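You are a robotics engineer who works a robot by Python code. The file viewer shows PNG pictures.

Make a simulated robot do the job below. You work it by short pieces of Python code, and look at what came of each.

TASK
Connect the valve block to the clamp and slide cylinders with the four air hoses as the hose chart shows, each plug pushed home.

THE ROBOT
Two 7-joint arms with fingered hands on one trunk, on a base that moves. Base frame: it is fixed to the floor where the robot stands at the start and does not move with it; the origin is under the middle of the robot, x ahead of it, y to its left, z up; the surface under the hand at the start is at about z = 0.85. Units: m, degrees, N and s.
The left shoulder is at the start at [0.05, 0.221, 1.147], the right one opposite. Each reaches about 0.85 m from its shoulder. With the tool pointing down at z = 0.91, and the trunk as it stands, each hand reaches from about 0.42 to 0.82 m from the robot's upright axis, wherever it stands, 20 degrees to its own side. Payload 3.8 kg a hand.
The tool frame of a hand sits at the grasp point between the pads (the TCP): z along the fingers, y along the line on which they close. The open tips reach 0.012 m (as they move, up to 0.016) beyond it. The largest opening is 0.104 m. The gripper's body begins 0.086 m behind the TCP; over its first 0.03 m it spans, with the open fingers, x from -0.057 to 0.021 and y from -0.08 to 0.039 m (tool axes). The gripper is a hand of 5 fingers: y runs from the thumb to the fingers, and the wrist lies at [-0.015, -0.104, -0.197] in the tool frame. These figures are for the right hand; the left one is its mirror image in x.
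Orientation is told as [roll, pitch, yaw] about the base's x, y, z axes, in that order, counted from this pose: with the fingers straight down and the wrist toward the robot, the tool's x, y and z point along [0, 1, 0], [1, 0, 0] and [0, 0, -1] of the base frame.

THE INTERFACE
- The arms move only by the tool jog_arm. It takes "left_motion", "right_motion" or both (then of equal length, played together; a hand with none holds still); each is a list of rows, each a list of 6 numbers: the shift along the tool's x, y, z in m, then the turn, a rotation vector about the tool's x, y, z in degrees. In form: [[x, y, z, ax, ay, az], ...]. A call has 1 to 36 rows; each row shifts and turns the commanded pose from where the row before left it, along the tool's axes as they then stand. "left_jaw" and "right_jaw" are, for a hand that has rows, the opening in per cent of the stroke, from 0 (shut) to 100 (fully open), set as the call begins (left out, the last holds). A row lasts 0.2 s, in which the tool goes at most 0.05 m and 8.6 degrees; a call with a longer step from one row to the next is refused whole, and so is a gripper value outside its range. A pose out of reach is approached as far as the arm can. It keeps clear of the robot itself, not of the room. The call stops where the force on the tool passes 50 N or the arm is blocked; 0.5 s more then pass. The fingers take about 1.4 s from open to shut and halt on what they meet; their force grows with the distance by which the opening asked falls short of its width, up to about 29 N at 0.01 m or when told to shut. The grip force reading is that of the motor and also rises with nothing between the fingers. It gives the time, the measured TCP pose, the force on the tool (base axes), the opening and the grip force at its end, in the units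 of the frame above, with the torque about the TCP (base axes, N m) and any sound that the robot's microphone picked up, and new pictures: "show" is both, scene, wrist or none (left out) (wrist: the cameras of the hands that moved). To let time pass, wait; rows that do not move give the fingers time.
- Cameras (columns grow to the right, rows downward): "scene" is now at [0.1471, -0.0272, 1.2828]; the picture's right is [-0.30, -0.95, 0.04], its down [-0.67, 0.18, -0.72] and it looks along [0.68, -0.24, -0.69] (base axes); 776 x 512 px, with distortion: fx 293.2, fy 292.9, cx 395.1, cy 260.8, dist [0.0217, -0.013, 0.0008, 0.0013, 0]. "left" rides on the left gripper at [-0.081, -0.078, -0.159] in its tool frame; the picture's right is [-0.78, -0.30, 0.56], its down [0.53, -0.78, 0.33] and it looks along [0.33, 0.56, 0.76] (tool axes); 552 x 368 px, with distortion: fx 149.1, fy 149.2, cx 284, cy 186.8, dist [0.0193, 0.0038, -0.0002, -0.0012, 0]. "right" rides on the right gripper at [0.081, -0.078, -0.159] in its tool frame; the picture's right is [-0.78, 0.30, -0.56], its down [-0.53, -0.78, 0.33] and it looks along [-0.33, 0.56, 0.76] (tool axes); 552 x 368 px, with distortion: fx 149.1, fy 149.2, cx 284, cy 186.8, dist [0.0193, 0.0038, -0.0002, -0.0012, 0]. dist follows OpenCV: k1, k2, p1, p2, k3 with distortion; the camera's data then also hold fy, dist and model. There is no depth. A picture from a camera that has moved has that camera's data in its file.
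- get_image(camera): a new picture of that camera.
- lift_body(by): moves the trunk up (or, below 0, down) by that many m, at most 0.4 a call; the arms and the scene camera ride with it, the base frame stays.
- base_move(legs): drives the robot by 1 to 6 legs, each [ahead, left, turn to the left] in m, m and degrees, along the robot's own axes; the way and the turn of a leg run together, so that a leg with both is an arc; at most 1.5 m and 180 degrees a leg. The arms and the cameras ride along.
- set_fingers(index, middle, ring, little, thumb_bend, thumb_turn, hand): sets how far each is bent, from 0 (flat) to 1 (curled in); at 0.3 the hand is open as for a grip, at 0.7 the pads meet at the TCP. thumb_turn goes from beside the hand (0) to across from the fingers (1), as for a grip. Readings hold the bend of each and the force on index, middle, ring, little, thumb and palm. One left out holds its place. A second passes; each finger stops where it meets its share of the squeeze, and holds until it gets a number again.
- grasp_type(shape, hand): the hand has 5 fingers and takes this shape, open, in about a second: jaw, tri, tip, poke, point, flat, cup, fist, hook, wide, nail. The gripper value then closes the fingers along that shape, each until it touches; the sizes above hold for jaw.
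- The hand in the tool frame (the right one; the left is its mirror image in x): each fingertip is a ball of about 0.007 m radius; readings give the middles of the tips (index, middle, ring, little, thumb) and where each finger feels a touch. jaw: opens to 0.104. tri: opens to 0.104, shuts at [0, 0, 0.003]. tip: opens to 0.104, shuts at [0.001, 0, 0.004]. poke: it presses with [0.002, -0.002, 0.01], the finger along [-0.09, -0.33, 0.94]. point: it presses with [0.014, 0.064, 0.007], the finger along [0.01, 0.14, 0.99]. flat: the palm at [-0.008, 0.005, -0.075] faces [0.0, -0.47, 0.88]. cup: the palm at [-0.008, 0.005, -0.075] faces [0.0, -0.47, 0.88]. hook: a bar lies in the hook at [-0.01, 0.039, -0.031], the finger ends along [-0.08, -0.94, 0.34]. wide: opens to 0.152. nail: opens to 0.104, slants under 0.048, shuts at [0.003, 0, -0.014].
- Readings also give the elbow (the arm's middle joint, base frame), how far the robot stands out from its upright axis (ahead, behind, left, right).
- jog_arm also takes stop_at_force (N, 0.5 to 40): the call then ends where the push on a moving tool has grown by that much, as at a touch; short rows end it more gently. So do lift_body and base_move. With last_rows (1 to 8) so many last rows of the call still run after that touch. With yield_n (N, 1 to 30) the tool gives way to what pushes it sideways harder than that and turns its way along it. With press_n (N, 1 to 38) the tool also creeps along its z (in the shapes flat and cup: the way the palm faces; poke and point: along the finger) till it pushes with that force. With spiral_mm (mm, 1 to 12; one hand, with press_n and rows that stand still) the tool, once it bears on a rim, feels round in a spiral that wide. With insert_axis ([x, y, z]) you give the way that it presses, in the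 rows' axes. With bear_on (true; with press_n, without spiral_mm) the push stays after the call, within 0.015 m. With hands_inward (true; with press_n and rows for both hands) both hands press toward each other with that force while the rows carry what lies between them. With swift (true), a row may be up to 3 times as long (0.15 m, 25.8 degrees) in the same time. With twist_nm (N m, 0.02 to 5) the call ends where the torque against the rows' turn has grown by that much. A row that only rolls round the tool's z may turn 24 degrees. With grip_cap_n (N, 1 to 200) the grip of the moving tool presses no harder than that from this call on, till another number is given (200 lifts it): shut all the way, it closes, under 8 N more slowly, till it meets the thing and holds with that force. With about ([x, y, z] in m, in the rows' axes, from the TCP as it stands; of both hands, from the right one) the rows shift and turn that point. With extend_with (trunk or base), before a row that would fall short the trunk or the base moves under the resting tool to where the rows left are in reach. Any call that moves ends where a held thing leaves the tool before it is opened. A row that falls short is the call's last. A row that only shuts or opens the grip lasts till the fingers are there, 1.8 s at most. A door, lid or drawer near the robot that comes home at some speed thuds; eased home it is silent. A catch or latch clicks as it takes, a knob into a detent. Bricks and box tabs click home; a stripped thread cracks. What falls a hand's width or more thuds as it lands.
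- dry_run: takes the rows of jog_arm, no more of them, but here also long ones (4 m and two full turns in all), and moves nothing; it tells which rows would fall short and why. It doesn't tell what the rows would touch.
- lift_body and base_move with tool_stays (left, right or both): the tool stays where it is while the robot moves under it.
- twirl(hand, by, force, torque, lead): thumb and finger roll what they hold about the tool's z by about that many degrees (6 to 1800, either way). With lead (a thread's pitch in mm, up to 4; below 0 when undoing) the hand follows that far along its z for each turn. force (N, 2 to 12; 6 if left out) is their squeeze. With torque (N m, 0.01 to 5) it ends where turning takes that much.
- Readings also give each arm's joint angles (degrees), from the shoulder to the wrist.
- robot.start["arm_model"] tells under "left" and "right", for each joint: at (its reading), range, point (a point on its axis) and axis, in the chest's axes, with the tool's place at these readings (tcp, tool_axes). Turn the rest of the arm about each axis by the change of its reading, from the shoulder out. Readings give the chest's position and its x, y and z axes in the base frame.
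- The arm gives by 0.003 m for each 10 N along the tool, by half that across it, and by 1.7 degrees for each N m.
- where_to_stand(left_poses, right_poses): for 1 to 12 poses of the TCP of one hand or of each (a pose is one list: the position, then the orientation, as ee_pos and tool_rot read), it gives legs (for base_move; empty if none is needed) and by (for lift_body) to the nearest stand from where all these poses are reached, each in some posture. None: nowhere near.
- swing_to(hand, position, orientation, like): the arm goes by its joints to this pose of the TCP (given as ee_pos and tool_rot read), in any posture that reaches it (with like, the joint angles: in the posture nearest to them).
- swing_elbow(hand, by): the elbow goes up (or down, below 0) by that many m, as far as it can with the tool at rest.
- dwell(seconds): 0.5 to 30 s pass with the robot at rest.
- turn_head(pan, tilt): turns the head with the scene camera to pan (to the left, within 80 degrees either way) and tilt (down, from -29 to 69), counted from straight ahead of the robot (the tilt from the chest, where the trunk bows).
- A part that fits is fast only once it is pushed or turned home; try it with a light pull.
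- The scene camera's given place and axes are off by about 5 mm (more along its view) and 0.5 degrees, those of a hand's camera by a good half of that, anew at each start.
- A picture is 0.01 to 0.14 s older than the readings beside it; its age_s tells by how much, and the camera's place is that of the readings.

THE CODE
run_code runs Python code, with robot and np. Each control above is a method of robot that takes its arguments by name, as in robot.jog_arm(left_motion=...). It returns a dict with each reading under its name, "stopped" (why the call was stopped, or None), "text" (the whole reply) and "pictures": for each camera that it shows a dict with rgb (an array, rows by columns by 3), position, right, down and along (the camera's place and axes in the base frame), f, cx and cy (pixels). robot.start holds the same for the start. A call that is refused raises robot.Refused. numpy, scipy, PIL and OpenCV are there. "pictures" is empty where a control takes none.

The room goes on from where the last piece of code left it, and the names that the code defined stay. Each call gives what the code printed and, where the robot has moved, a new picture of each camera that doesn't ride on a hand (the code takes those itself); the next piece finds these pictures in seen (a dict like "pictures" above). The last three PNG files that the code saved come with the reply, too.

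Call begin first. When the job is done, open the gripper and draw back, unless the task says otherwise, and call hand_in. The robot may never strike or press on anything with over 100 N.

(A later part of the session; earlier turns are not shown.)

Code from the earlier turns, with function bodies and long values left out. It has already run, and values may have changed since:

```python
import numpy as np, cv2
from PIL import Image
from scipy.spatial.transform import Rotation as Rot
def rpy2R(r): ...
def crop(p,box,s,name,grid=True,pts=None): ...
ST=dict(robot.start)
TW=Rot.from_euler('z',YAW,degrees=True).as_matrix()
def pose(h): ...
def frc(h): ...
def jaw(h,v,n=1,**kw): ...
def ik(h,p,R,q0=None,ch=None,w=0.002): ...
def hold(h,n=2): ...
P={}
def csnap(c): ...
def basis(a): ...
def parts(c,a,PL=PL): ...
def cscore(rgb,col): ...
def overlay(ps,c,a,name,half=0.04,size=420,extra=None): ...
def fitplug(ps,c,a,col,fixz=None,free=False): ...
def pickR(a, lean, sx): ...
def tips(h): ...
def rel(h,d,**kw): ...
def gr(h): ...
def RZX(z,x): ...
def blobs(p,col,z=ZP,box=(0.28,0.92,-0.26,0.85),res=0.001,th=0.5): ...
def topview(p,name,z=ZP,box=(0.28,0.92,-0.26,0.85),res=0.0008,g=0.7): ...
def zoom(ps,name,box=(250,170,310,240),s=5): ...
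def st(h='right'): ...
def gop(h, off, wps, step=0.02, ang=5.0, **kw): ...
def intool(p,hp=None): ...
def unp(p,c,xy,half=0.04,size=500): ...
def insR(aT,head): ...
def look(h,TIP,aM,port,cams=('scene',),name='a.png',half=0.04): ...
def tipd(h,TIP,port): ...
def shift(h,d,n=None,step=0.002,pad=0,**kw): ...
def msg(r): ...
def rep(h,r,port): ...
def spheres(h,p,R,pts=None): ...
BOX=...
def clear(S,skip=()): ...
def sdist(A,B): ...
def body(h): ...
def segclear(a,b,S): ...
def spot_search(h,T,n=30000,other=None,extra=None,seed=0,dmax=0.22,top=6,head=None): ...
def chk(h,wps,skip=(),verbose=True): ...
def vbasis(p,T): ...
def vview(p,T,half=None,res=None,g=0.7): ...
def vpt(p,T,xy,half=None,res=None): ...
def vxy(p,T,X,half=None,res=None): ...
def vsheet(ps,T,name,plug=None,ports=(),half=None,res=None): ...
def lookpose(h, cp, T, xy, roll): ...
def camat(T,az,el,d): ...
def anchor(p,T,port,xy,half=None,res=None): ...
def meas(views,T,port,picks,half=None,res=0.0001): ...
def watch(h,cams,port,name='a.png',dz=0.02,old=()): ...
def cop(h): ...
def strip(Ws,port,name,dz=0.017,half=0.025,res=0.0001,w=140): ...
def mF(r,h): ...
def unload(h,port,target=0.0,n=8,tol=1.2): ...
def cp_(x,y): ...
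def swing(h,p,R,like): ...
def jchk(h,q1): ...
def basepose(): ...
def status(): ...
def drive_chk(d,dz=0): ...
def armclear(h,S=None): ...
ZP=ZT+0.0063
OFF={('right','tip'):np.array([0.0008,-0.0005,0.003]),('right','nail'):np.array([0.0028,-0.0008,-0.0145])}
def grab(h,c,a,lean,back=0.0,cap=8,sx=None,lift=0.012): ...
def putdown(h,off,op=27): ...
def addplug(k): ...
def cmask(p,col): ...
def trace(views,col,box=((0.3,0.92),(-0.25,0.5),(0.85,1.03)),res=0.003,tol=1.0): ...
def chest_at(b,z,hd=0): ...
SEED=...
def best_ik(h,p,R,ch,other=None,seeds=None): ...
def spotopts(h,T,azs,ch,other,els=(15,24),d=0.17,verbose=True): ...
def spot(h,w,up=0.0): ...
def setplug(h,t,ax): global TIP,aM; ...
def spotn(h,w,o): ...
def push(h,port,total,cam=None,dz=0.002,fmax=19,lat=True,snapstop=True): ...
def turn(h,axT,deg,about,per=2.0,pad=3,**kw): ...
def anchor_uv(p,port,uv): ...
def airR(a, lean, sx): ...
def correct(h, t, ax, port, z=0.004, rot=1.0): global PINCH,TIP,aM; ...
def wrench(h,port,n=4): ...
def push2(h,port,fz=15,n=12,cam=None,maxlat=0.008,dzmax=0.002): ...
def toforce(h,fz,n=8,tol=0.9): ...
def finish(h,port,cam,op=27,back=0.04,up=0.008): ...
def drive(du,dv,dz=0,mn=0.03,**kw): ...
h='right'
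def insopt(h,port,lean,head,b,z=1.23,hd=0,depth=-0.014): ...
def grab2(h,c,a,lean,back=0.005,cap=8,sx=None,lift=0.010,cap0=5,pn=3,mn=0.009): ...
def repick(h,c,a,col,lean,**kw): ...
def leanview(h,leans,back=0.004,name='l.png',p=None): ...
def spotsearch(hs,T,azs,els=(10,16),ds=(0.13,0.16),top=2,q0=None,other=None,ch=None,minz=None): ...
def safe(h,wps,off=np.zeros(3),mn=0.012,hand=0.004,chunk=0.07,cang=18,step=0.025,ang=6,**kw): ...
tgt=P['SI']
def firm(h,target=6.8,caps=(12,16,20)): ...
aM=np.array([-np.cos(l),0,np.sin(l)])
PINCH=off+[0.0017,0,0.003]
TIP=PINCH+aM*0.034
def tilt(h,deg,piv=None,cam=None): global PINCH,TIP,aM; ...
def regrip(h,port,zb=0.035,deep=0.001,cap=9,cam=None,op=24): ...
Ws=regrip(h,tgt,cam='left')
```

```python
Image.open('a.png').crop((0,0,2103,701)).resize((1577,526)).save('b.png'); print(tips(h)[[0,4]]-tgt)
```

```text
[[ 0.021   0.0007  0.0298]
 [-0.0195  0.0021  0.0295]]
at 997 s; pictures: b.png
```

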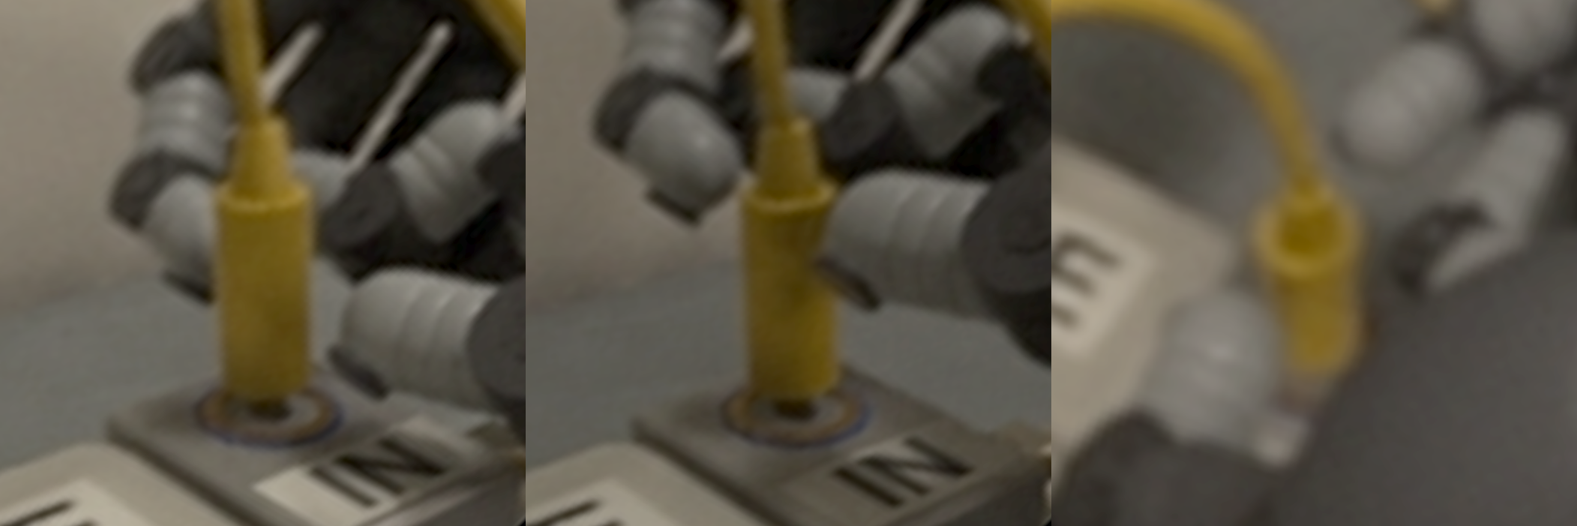

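```python
shift(h,[0,0.0005,-0.0065],step=0.003,pad=1)
r=jaw(h,0,4,grip_cap_n=11); st(h); print(frc(h),tips(h)[[0,4]]-tgt); W0=csnap('left')
p,R=pose(h); TIP=R.T@(tgt+[0,0,-0.0105]-p)
if ST['right_opening']>0.005:
    Ws,res=push2(h,tgt,fz=16,n=5,cam='left',dzmax=0.003)
    strip([W0]+Ws,tgt,'s.png'); st(h)
```

```text
999.4 None 0.0071 11.3 [9.2, 0.1, 0.0, 0.1, 8.3, 0.0] [[0.0021, 0.005, -0.0125], None, None, None, [0.0019, -0.0079, -0.0156]]
[0.345  0.2024 0.4   ] [[ 0.0107  0.0019  0.025 ]
 [-0.0117  0.0011  0.0252]]
1002.3 tip [ -0.6   0.4 -11.2] F [0.3 0.8 4. ] Mj [-0.   -0.03] lat [0. 0.] ff [10.5, 0.1, 0.0, 0.1, 9.4, 0.0]  
1004.6 tip [ -2.3   2.5 -11.8] F [1.6 1.3 6.8] Mj [ 0.01 -0.01] lat [-0.6  0. ] ff [12.3, 0.0, 0.0, 0.0, 9.5, 0.0]  
1006.9 tip [ -0.6   0.5 -13.3] F [0.7 1.6 9.8] Mj [ 0.02 -0.03] lat [-0.6  0. ] ff [12.6, 0.1, 0.1, 0.0, 10.5, 0.0]  
1009.2 tip [ -0.1   0.1 -14.9] F [ 1.7  2.5 11.4] Mj [-0.05 -0.01] lat [-1.2 -0.3] ff [13.8, 0.1, 0.0, 0.0, 10.2, 0.0]  
1011.7 tip [ -0.7   2.4 -19. ] F [ 2.   3.2 11.5] Mj [-0.04 -0.01] lat [-1.3  0.6] ff [11.9, 0.0, 0.1, 0.0, 10.1, 0.0]  
end
1011.7 None 0.0077 11.4 [11.9, 0.0, 0.1, 0.0, 10.1, 0.0] [[0.0009, 0.0033, -0.0123], None, None, None, [0.0024, -0.0076, -0.0155]]
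at 1012 s; pictures: scene, s.png
```

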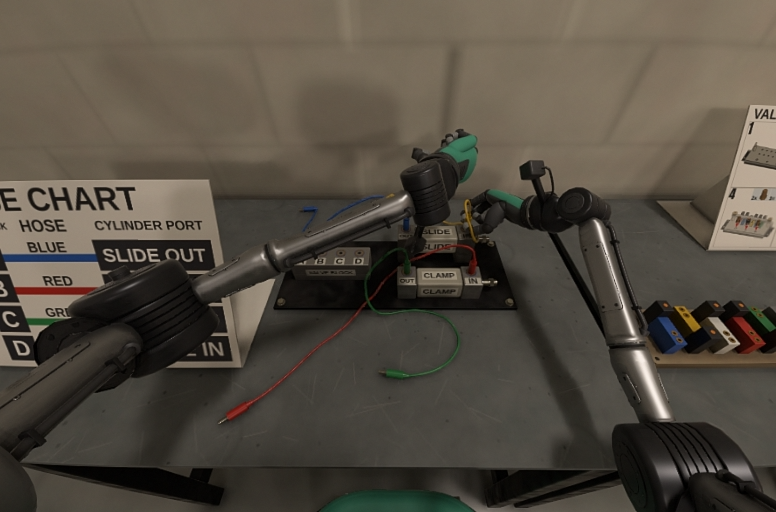

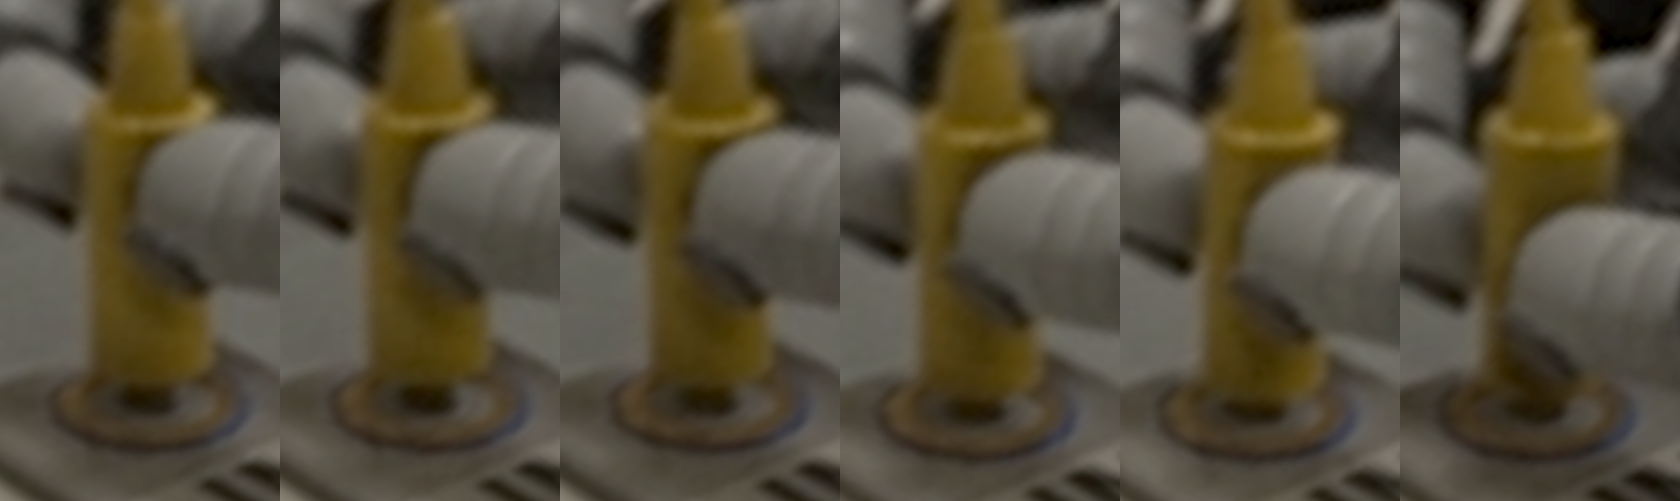

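```python
r=jaw(h,0,2,grip_cap_n=17); st(h); print(frc(h)); W0=csnap('left')
Ws,res=push2(h,tgt,fz=19,n=3,cam='left',dzmax=0.003)
strip([W0]+Ws,tgt,'s.png'); st(h)
```

```text
1012.2 None 0.0066 16.8 [11.3, 0.1, 0.0, 0.0, 14.1, 0.0] [[0.006, 0.0032, -0.0166], None, None, None, [0.003, -0.0067, -0.0174]]
[-0.9535  4.1941  8.3   ]
1015.4 tip [  0.5   5.8 -24.2] F [ 2.8 10.   8.6] Mj [-0.16  0.02] lat [1.  0.7] ff [14.8, 0.0, 0.0, 0.0, 10.5, 0.0]  
1017.7 tip [ -1.1   8.5 -27.7] F [0.8 8.5 6.3] Mj [-0.08  0.01] lat [1.4 1.9] ff [0.0, 0.2, 0.0, 0.1, 0.0, 0.0]  
stopped
1017.7 None 0.0 17.0 [0.0, 0.2, 0.0, 0.1, 0.0, 0.0] [[0.0024, 0.002, -0.018], None, None, None, [0.0039, -0.0047, -0.019]]
at 1018 s; pictures: scene, s.png
```

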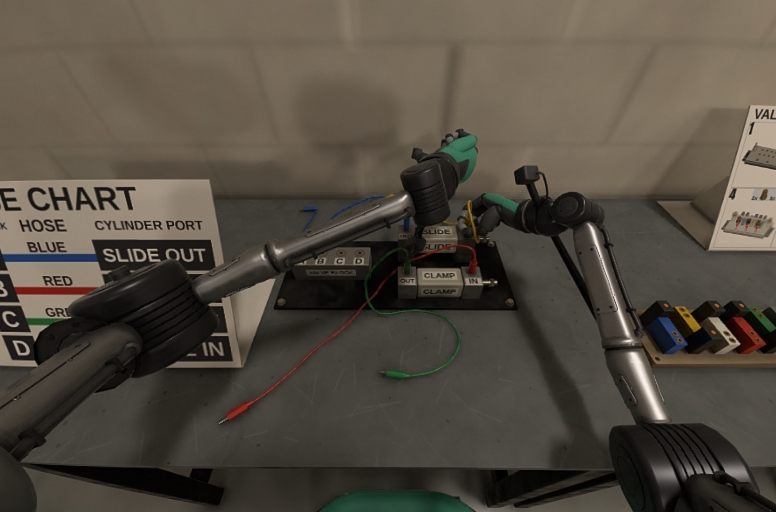

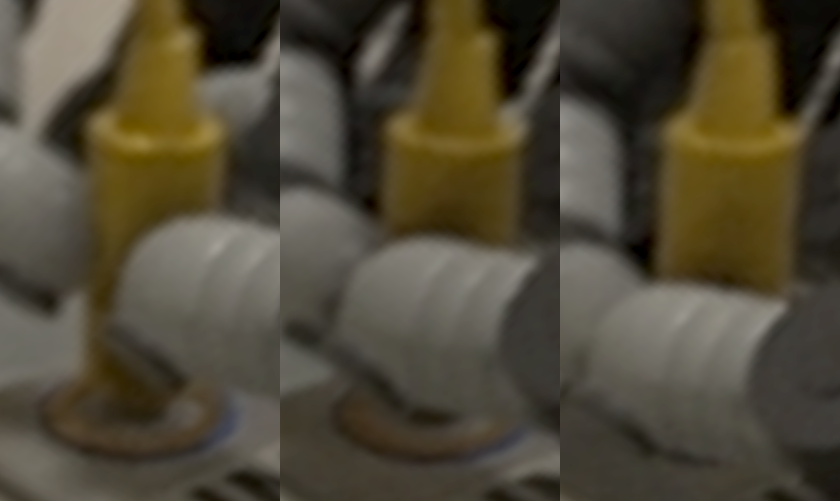

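```python
r=jaw(h,24,2); print(frc(h),r[h+'_finger forces'],msg(r))
p,R=pose(h); mid=np.array([0.0035,-0.0015,-0.0143]); print(p+R@mid-tgt, tips(h)[[0,4]]-tgt)
W0=csnap('left')
d=tgt+[0,-0.001,0.040]-(p+R@mid); print(d)
shift(h,[d[0]*0.5,d[1],0.004],step=0.004); shift(h,[d[0]*0.5,0,d[2]-0.004],step=0.005,pad=2)
print(tips(h)[[0,4]]-tgt)
W=watch(h,['left','right'],tgt,dz=0.025)
```

```text
[ 0.4233 -2.3024  1.3   ] [0.1, 2.1, 0.0, 0.0, 0.5, 0.0] 
[-0.0001  0.0096  0.0082] [[ 0.0218  0.0087  0.0072]
 [-0.0193  0.0088  0.0078]]
[ 0.0001 -0.0106  0.0318]
[[ 0.0224 -0.0074  0.0346]
 [-0.0176 -0.0073  0.0351]]
model tip-port [ 0.2 -8.5  0.2] axis [-0.0044 -0.0031 -1.    ]
at 1022 s; pictures: scene, a.png
```

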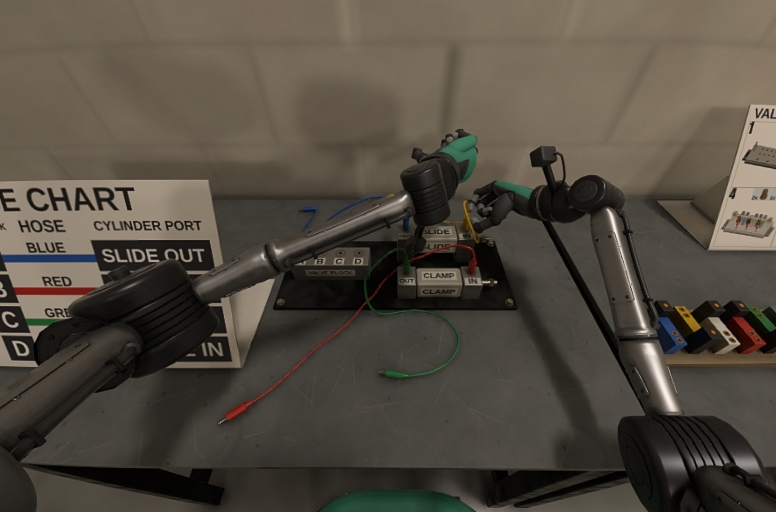

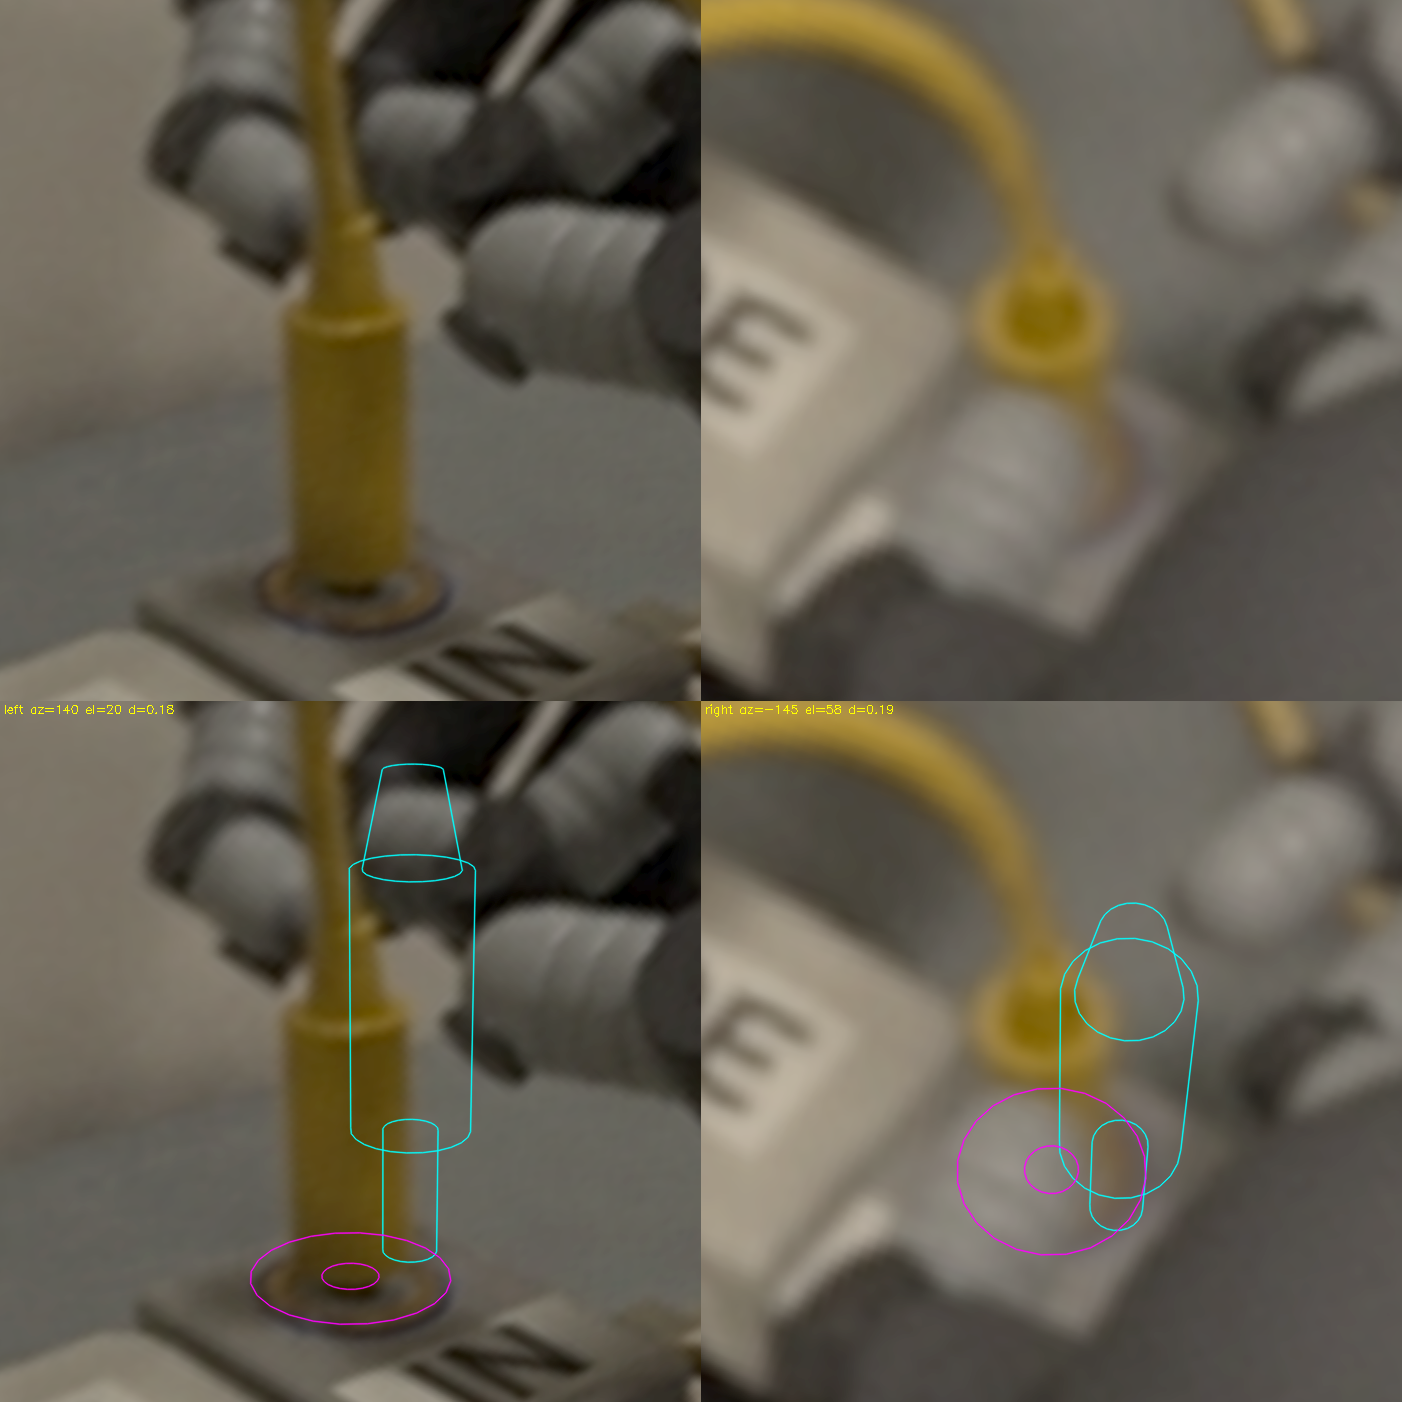

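```python
shift(h,[-0.0018,0.0058,0.004],step=0.003,pad=2); print(tips(h)[[0,4]]-tgt)
r=jaw(h,0,4,grip_cap_n=8); st(h); print(frc(h),tips(h)[[0,4]]-tgt)
W=watch(h,['left','right'],tgt,dz=0.025)
```

```text
[[ 0.0207 -0.0003  0.0371]
 [-0.0194 -0.0002  0.0376]]
1025.8 None 0.0032 7.8 [6.7, 0.1, 0.0, 0.0, 5.6, 0.0] [[0.001, 0.0022, -0.008], None, None, None, [0.0, -0.0061, -0.0078]]
[ 0.429  -1.7193  0.6   ] [[ 0.0075  0.0007  0.039 ]
 [-0.0118 -0.0012  0.0392]]
model tip-port [-1.9 -3.2  3.6] axis [-0.0027 -0.0032 -1.    ]
at 1026 s; pictures: scene, a.png
```

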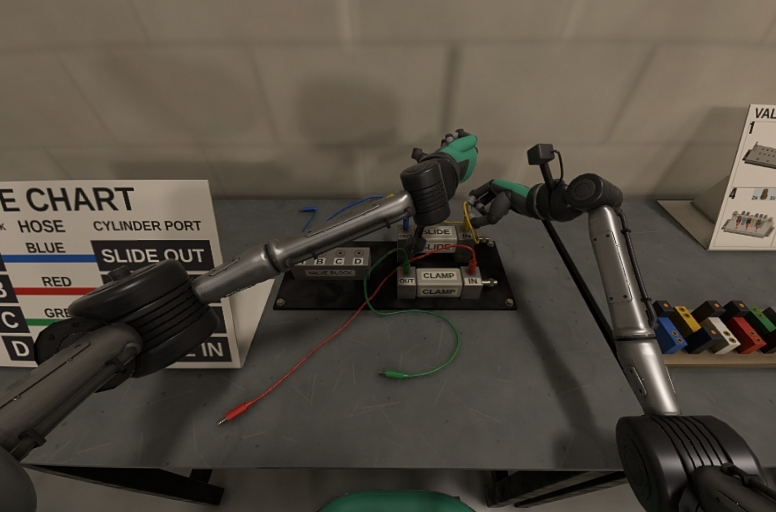

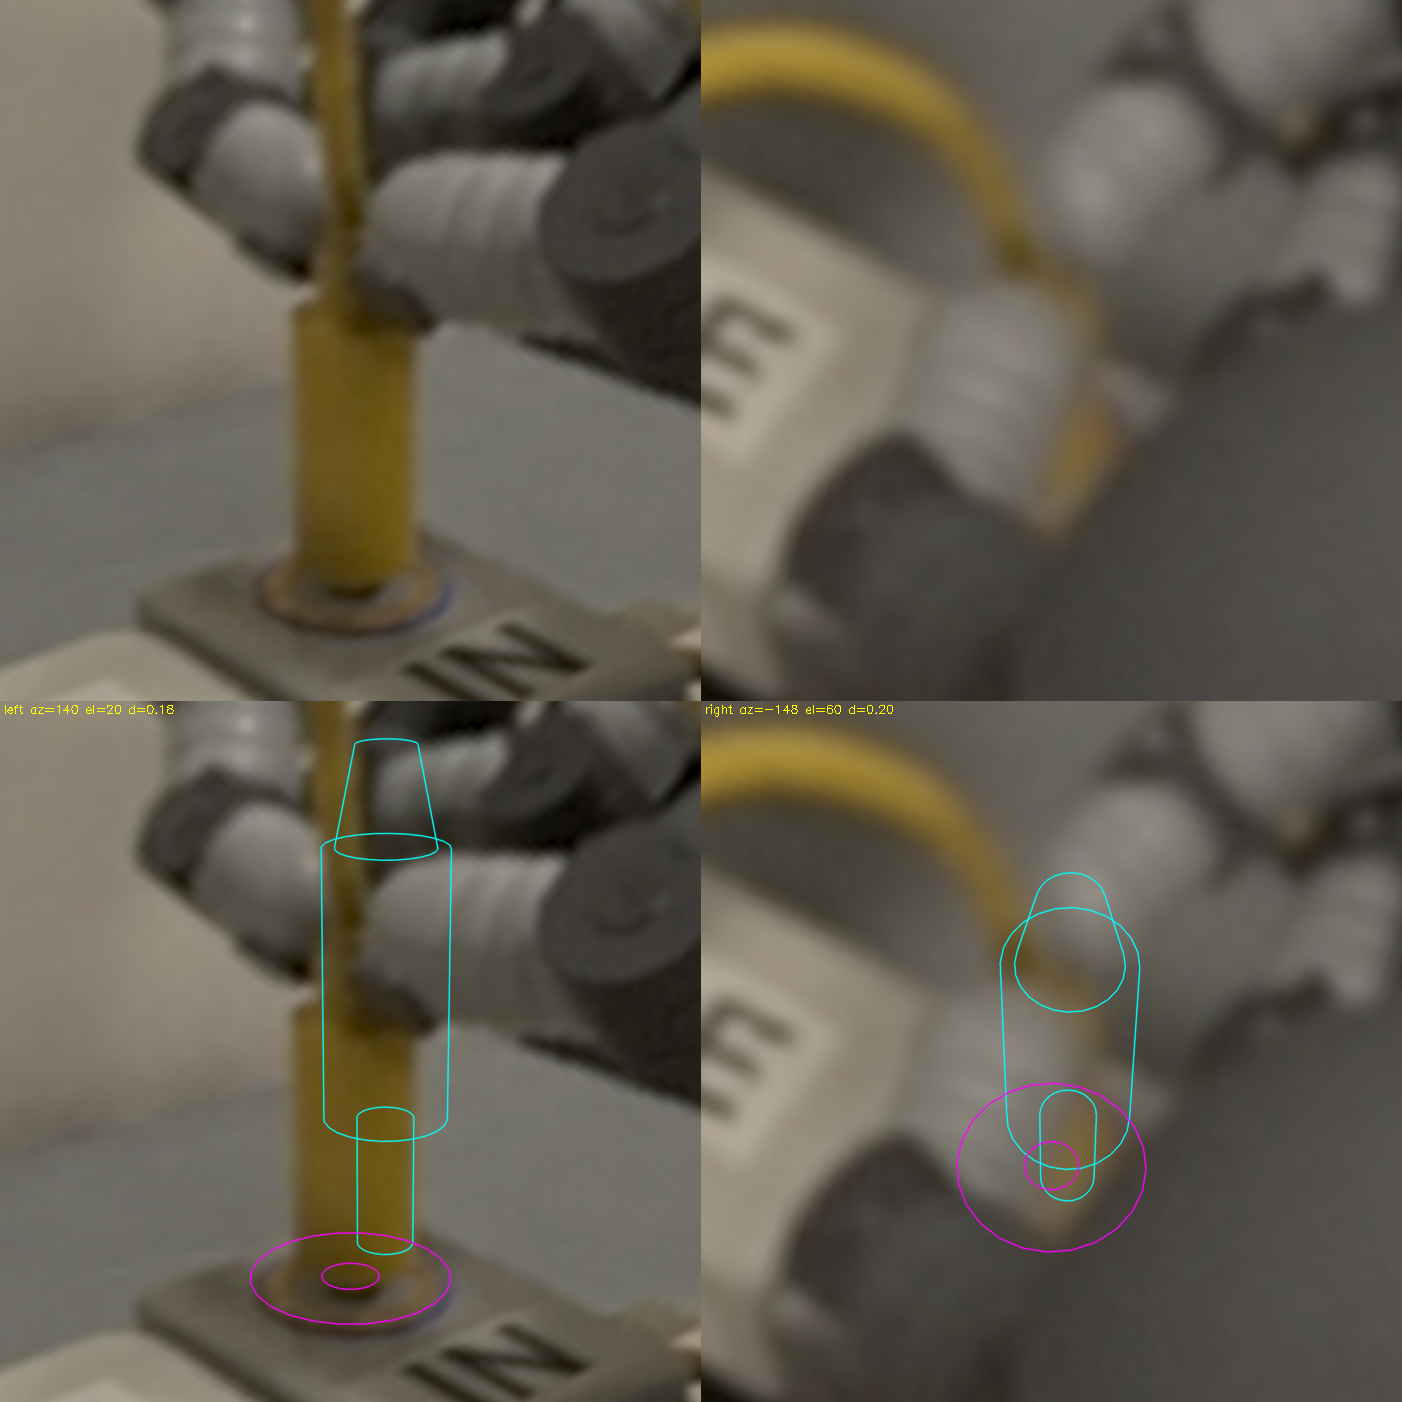

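```python
def press(h,port,cam,n=6,dz=0.002,fmax=19,latmax=6):
    Ws=[]; res='end'; l=np.zeros(2)
    for i in range(n):
        r=shift(h,[l[0],l[1],-dz],step=0.001,pad=2); tx=r['text']; r=hold(h,1); tx+=r['text']
        F=frc(h); p,R=pose(h); M=TW.T@np.array(r[h+'_moment']); Mj=M-np.cross(port+[0,0,-0.004]-p,F)
        print(r['time'],'F',np.round(F,1),'Mj',np.round(Mj[:2],2),'open',r[h+'_opening'],'ff',r[h+'_finger forces'],'balls',np.round((tips(h)[[0,4]].mean(0)-port)*1000,1),'SNAP' if 'snap' in tx else '')
        if cam: Ws.append(csnap(cam))
        if 'snap' in tx: res='snap'; break
        if F[2]>fmax: res='force'; break
        if np.linalg.norm(F[:2])>latmax: res='lateral'; break
        if r[h+'_opening']<0.0008: res='shut'; break
        if max(r[h+'_finger forces'][1:4]+r[h+'_finger forces'][5:])>3: res='finger'; break
    print(res); return Ws,res
shift(h,[0.0005,0.0008,0])
Ws,res=press(h,tgt,'left',n=6)
strip(Ws,tgt,'s.png',dz=0.02,w=130)
```

```text
1027.5 F [ 2.4 -2.2  2.6] Mj [0.08 0.08] open 0.0029 ff [8.3, 0.0, 0.0, 0.0, 6.4, 0.1] balls [-2.4  1.  39.7] 
1028.7 F [ 0.1 -1.   5.7] Mj [0.04 0.01] open 0.0033 ff [9.1, 0.0, 0.0, 0.0, 7.8, 0.0] balls [-0.9  0.8 38.2] 
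1029.9 F [ 1.5 -2.   7.2] Mj [0.13 0.07] open 0.0036 ff [10.4, 0.0, 0.1, 0.0, 8.0, 0.1] balls [-1.5  0.5 38.6] 
1031.1 F [ 1.6 -1.4  8.9] Mj [0.12 0.05] open 0.0042 ff [12.0, 0.1, 0.0, 0.1, 8.8, 0.0] balls [-2.9  1.2 38. ] 
1032.3 F [ 1.9 -1.4 11.8] Mj [0.08 0.04] open 0.0043 ff [14.4, 0.0, 0.0, 0.0, 9.3, 0.0] balls [-2.3  1.2 38.7] 
1033.5 F [ 2.4 -1.6 14.3] Mj [0.11 0.07] open 0.0047 ff [18.2, 0.0, 0.1, 0.1, 10.2, 0.0] balls [-2.   0.5 38. ] 
end
at 1034 s; pictures: scene, s.png
```

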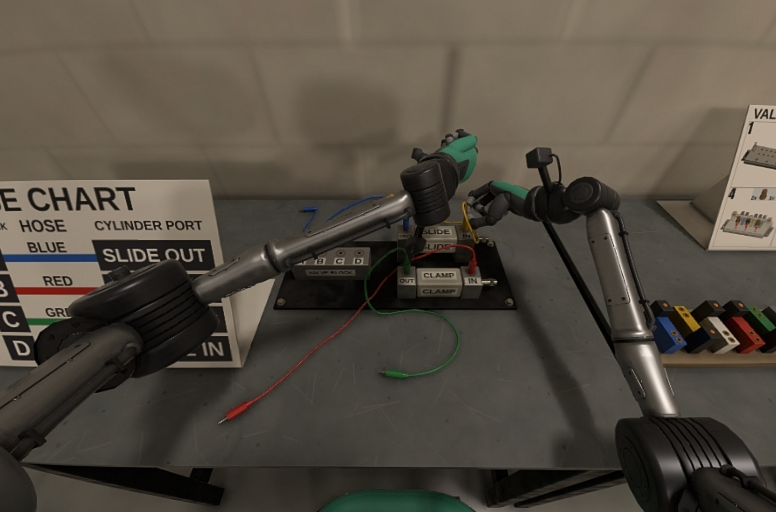

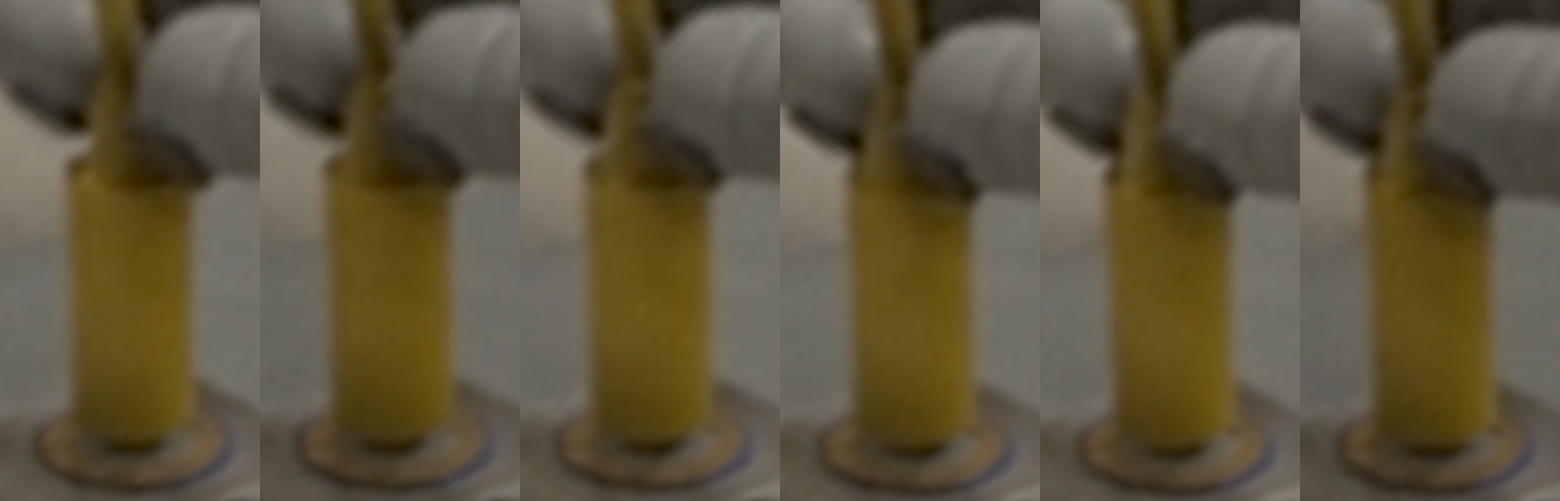

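```python
Ws,res=push2(h,tgt,fz=17,n=5,cam='left',dzmax=0.0012)
strip(Ws,tgt,'s.png',dz=0.02,w=130); st(h)
```

```text
1036.4 tip [ 0.1 -0.8 -2.2] F [ 0.8 -0.7  9.7] Mj [ 0.05 -0.  ] lat [ 1.2 -1.2] ff [13.2, 0.0, 0.1, 0.1, 9.6, 0.0] SNAP 
snap
1036.4 None 0.0042 8.0 [13.2, 0.0, 0.1, 0.1, 9.6, 0.0] [[0.0013, 0.0034, -0.0081], None, None, None, [0.0017, -0.0071, -0.0091]]
at 1036 s; pictures: scene, s.png
```

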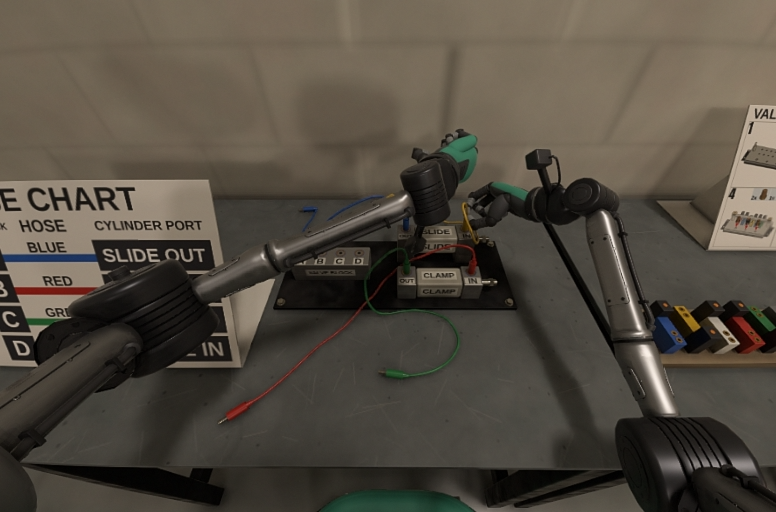

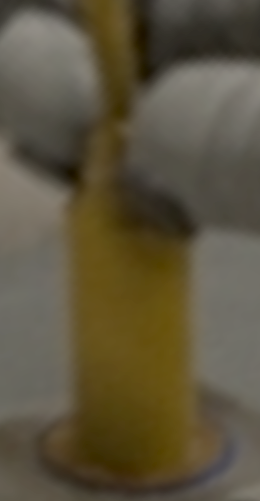

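```python
def pulltest(h,port,cam,back=0.045):
    toforce(h,1.0,n=4,tol=1.5); jaw(h,22); hold(h,1)
    p,R=pose(h); sx=1 if h=='right' else -1; mid=np.array([0.0035*sx,-0.0015,-0.0143]); hd=R[:,2]*[1,1,0]; hd/=np.linalg.norm(hd)
    d=port+[0,0,0.022]-hd*0.0012-(p+R@mid); shift(h,d,step=0.003,pad=1,stop_at_force=4)
    jaw(h,0,4,grip_cap_n=9); st(h); Ws=[csnap(cam)]
    toforce(h,-3.0,n=4); Ws.append(csnap(cam)); toforce(h,1.0,n=2,tol=1.5)
    jaw(h,24); hold(h,1); p,R=pose(h); r=shift(h,-R[:,2]*back+[0,0,0.005],step=0.008,stop_at_force=5); rep(h,r,port); Ws.append(csnap(cam))
    return Ws
Ws=pulltest(h,tgt,'left'); addplug('SI'); strip(Ws,tgt,'s.png',dz=0.02); status()
```

```text
toforce 1.0 [-0.3 -0.4  1.1] 0.0031
1045.3 None 0.0069 4.2 [4.6, 0.0, 0.0, 0.0, 4.9, 0.1] [[0.0012, 0.0038, -0.01], None, None, None, [0.0019, -0.008, -0.0112]]
toforce -3.0 [-1.  -0.6 -3.9] 0.0054
toforce 1.0 [ 1.3 -0.1  2.4] 0.0061
1054.1 tip [ -1.9 -34.8  21.8] F [ 0.7 -0.2  0.5] open 0.0252 ff [0.0, 0.0, 0.0, 0.0, 0.0, 0.0] 
base (array([0.098 , 0.1278]), -0.40000000000000213) chest [0.0929 0.1288 1.2048] [-0.276, 0.18]
left [0.7515 0.056  1.0683] [ 86.  12. -73.] [65.8, 12.3, -69.4, 88.5, -7.7, -54.1, -29.3] [('archG', (0.011, 15)), ('archB', (0.04, 3)), ('archR', (0.046, 15))]
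right [ 0.6928 -0.0428  0.9736] [46. -0. -2.] [32.1, 18.2, -0.5, 91.6, 53.3, -73.3, 22.4] [('plugSI', (0.011, 0)), ('archR', (0.035, 3)), ('slide', (0.04, 0))]
arm-arm 0.069
at 1054 s; pictures: scene, s.png
```

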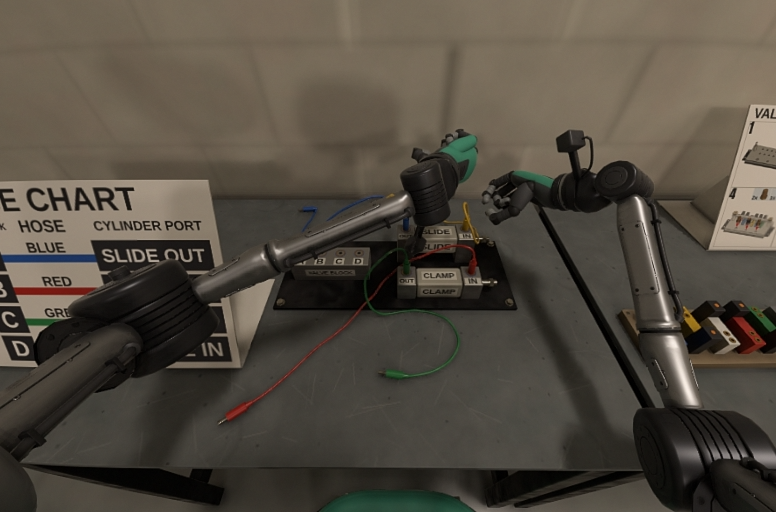

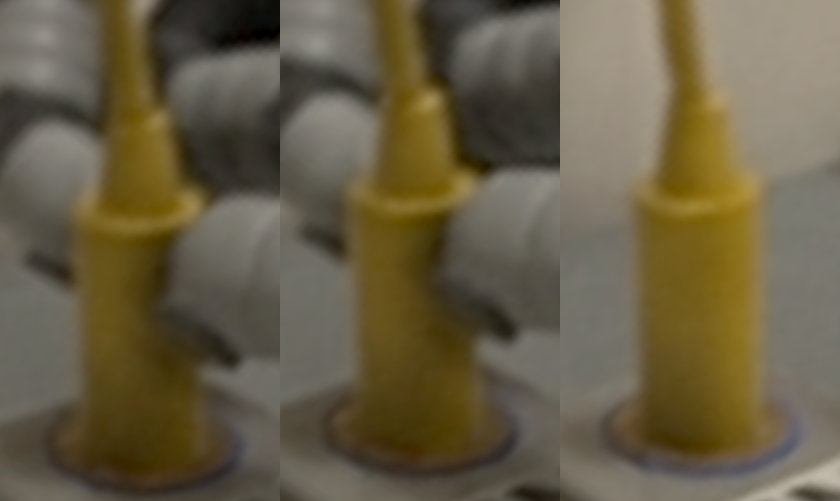

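```python
p,R=pose(h)
ok=safe(h,[(p+[0,-0.04,0.06],None),([0.66,-0.16,1.14],rpy2R([10,-18,5]))],hand=0.0)
p,R=pose('left')
wl=[(p+[-0.01,0,0.09],R),([0.60,0.22,1.27],rpy2R([50,-22,-55])),([0.48,0.38,1.31],rpy2R([15,-25,-40]))]
chk('left',wl)
ok=safe('left',wl,mn=0.008); status()
S0=csnap('scene'); topview(S0,'t.png',box=(0.26,0.93,-0.3,0.55)); crop(S0,(270,170,540,320),5,'a.png')
```

```text
right p [ 0.6589 -0.1613  1.1402] [  9.7 -17.9   5. ] q [44.2, 38.0, -0.9, 109.2, 48.1, -86.9, 14.6] clr (0.079, 'other', 20) 0.142 ff [0.0, 0.0, 0.0, 0.0, 0.1, 0.0]
chk [('archG', (0.042, 15)), ('chart', (0.064, 20)), ('archR', (0.069, 15))] arm-arm 0.132 ikerr 0.0 q [  66.   41.   11.  128.   75. -114.    5.] | every row is in reach
left p [0.4791 0.3793 1.311 ] [ 15.1 -24.8 -40. ] q [63.4, 53.7, 8.0, 128.2, 83.0, -102.6, 7.6] clr (0.183, 'chart', 20) 0.439 ff [0.1, 0.1, 0.0, 0.0, 0.0, 0.0]
base (array([0.098 , 0.1278]), -0.40000000000000213) chest [0.0921 0.1288 1.204 ] [-0.276, 0.18]
left [0.4791 0.3793 1.311 ] [ 15. -25. -40.] [63.4, 53.7, 8.0, 128.2, 83.0, -102.6, 7.6] [('chart', (0.183, 20)), ('table', (0.217, 20)), ('foot', (0.242, 20))]
right [ 0.6602 -0.1611  1.1401] [ 10. -18.   5.] [44.3, 37.2, -0.4, 109.2, 47.6, -87.4, 14.1] [('other', (0.077, 20)), ('table', (0.12, 20)), ('plugSI', (0.213, 0))]
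arm-arm 0.439
at 1069 s; pictures: scene, t.png, a.png
```

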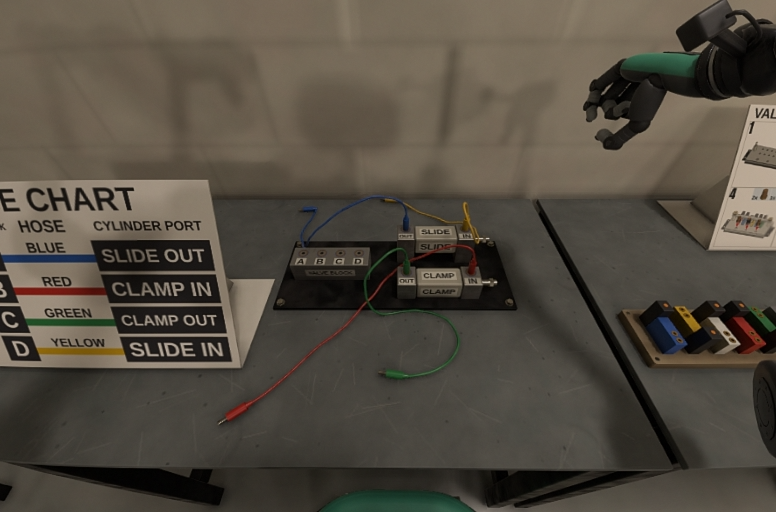

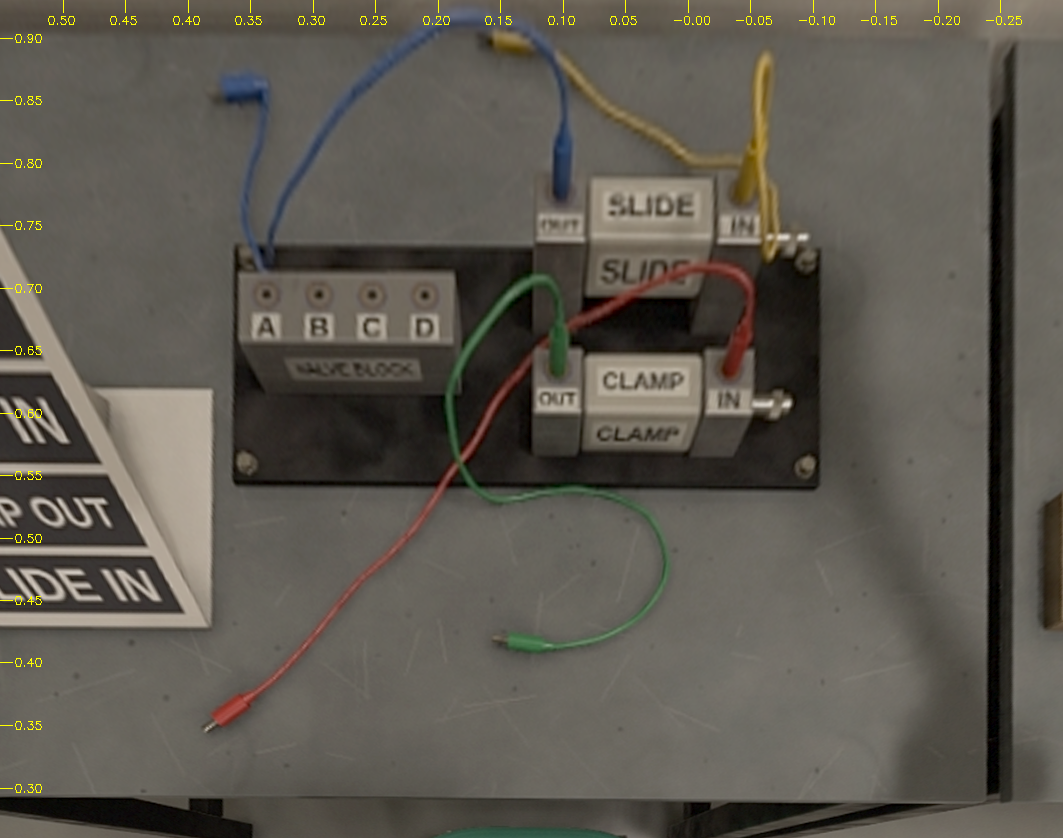

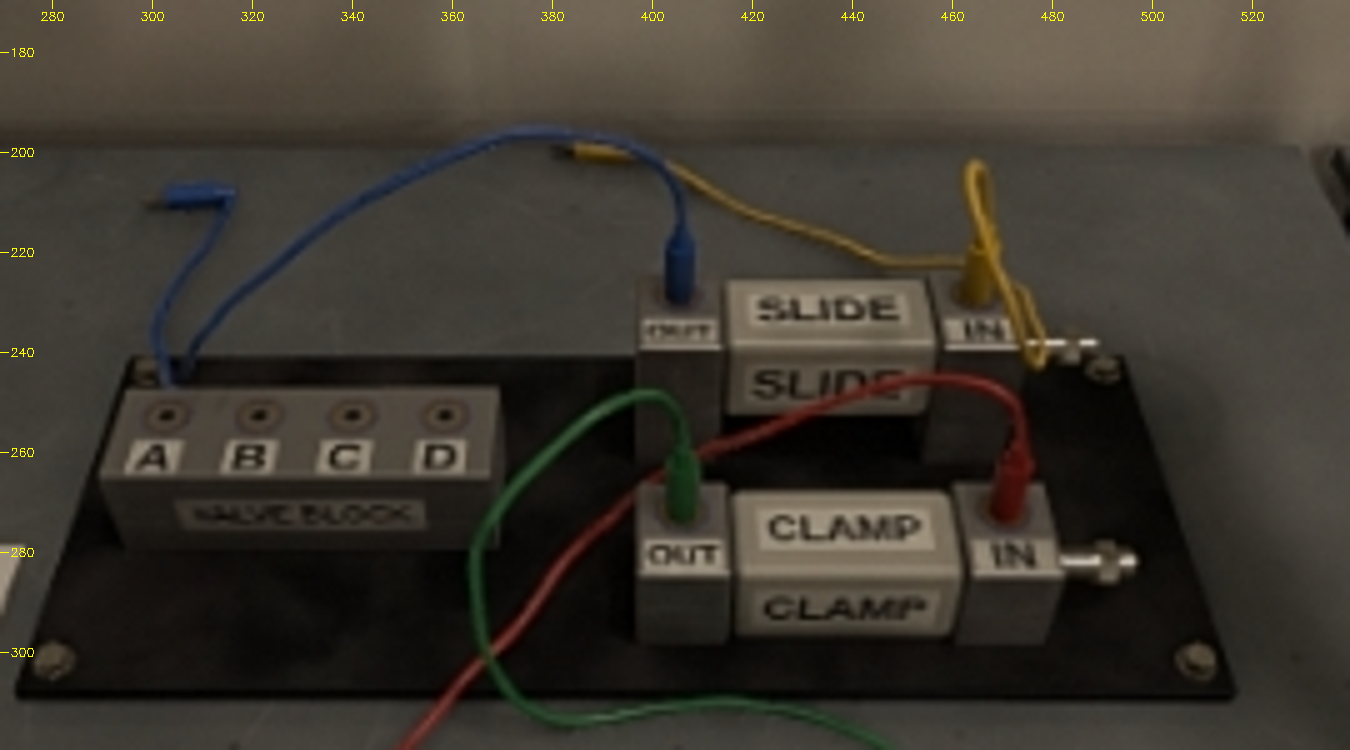

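```python
for k in ('archB','archG','archR'): BOX.pop(k,None)
SEED['left']=[[25,25,-25,95,30,-10,-40],[60,40,-70,80,20,20,10],[15,0,-5,95,20,-15,-55],[30,18,-50,95,-20,-60,135],[70,30,-60,70,30,-70,40],[30,50,-45,110,60,-30,50],[60,15,-45,60,0,-65,10],[30,-18,50,95,20,-60,-135],[35,20,-45,100,20,-80,-120]]
offL=OFF[('left','nail')]
def pickopt(h,c,a,lean,b,z=1.21,hd=0,sx=None):
    R=pickR(a,lean,sx or (1 if h=='left' else -1)); p=np.array([c[0],c[1],ZP])-R@OFF[(h,'nail')]; r=best_ik(h,p,R,chest_at(b,z,hd))
    return None if r is None else (round(r[0],3),r[3][1],np.round(r[1]).astype(int).tolist())
for b in [(0.0,0.0),(0.03,0.13),(0.09,0.13),(0.05,0.25)]:
    print('base',b,'insD',[insopt('left',P['D'],33,hd_,b,1.21)[0] for hd_ in (-30,-45)])
    for c_ in [(0.42,-0.03),(0.42,0.13),(0.55,-0.16)]:
        print('   ',c_,[pickopt('left',c_,a_,37,b) for a_ in ((0,1),(0.7,0.7))])
```

```text
base (0.0, 0.0) insD [(0.018, 'valve', [21, -22, 15, 95, -20, -40, 63]), (0.012, 'valve', [24, -19, 21, 93, 7, -47, 35])]
    (0.42, -0.03) [(0.044, 'table', [19, -14, -50, 88, -49, -102, 26]), (0.044, 'table', [5, -1, -45, 112, -31, -71, -15])]
    (0.42, 0.13) [(0.044, 'table', [4, -1, -33, 113, -48, -91, 9]), (0.044, 'table', [-5, 19, -25, 128, -9, -65, -23])]
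    (0.55, -0.16) [None, (0.031, 'other', [39, -20, -48, 60, -25, -63, 1])]
base (0.03, 0.13) insD [(0.018, 'valve', [16, -11, -16, 95, 140, 52, -78]), (0.012, 'valve', [14, -22, 0, 98, -15, -42, 60])]
    (0.42, -0.03) [None, (0.044, 'table', [13, -15, -58, 92, -40, -76, 0])]
    (0.42, 0.13) [(0.044, 'table', [11, -10, -50, 99, -54, -102, 22]), (0.044, 'table', [-2, 3, -43, 120, -31, -71, -17])]
    (0.55, -0.16) [None, None]
base (0.09, 0.13) insD [(0.018, 'valve', [5, -8, -21, 108, 138, 55, -76]), (0.012, 'valve', [1, -22, -5, 111, -15, -44, 60])]
    (0.42, -0.03) [None, (0.044, 'table', [5, -13, -64, 98, -46, -79, 1])]
    (0.42, 0.13) [(0.044, 'table', [2, -8, -55, 107, -60, -104, 22]), (0.044, 'table', [-13, 5, -47, 127, -40, -70, -15])]
    (0.55, -0.16) [None, None]
base (0.05, 0.25) insD [(0.018, 'valve', [17, -22, -26, 84, 122, 55, -64]), (0.012, 'valve', [14, -22, -18, 90, -37, -44, 89])]
    (0.42, -0.03) [None, None]
    (0.42, 0.13) [(0.044, 'table', [27, -22, -65, 74, -40, -111, 40]), (0.044, 'table', [6, -9, -57, 103, -42, -76, -5])]
    (0.55, -0.16) [None, None]
at 1069 s; pictures: none, as the robot has not moved
```

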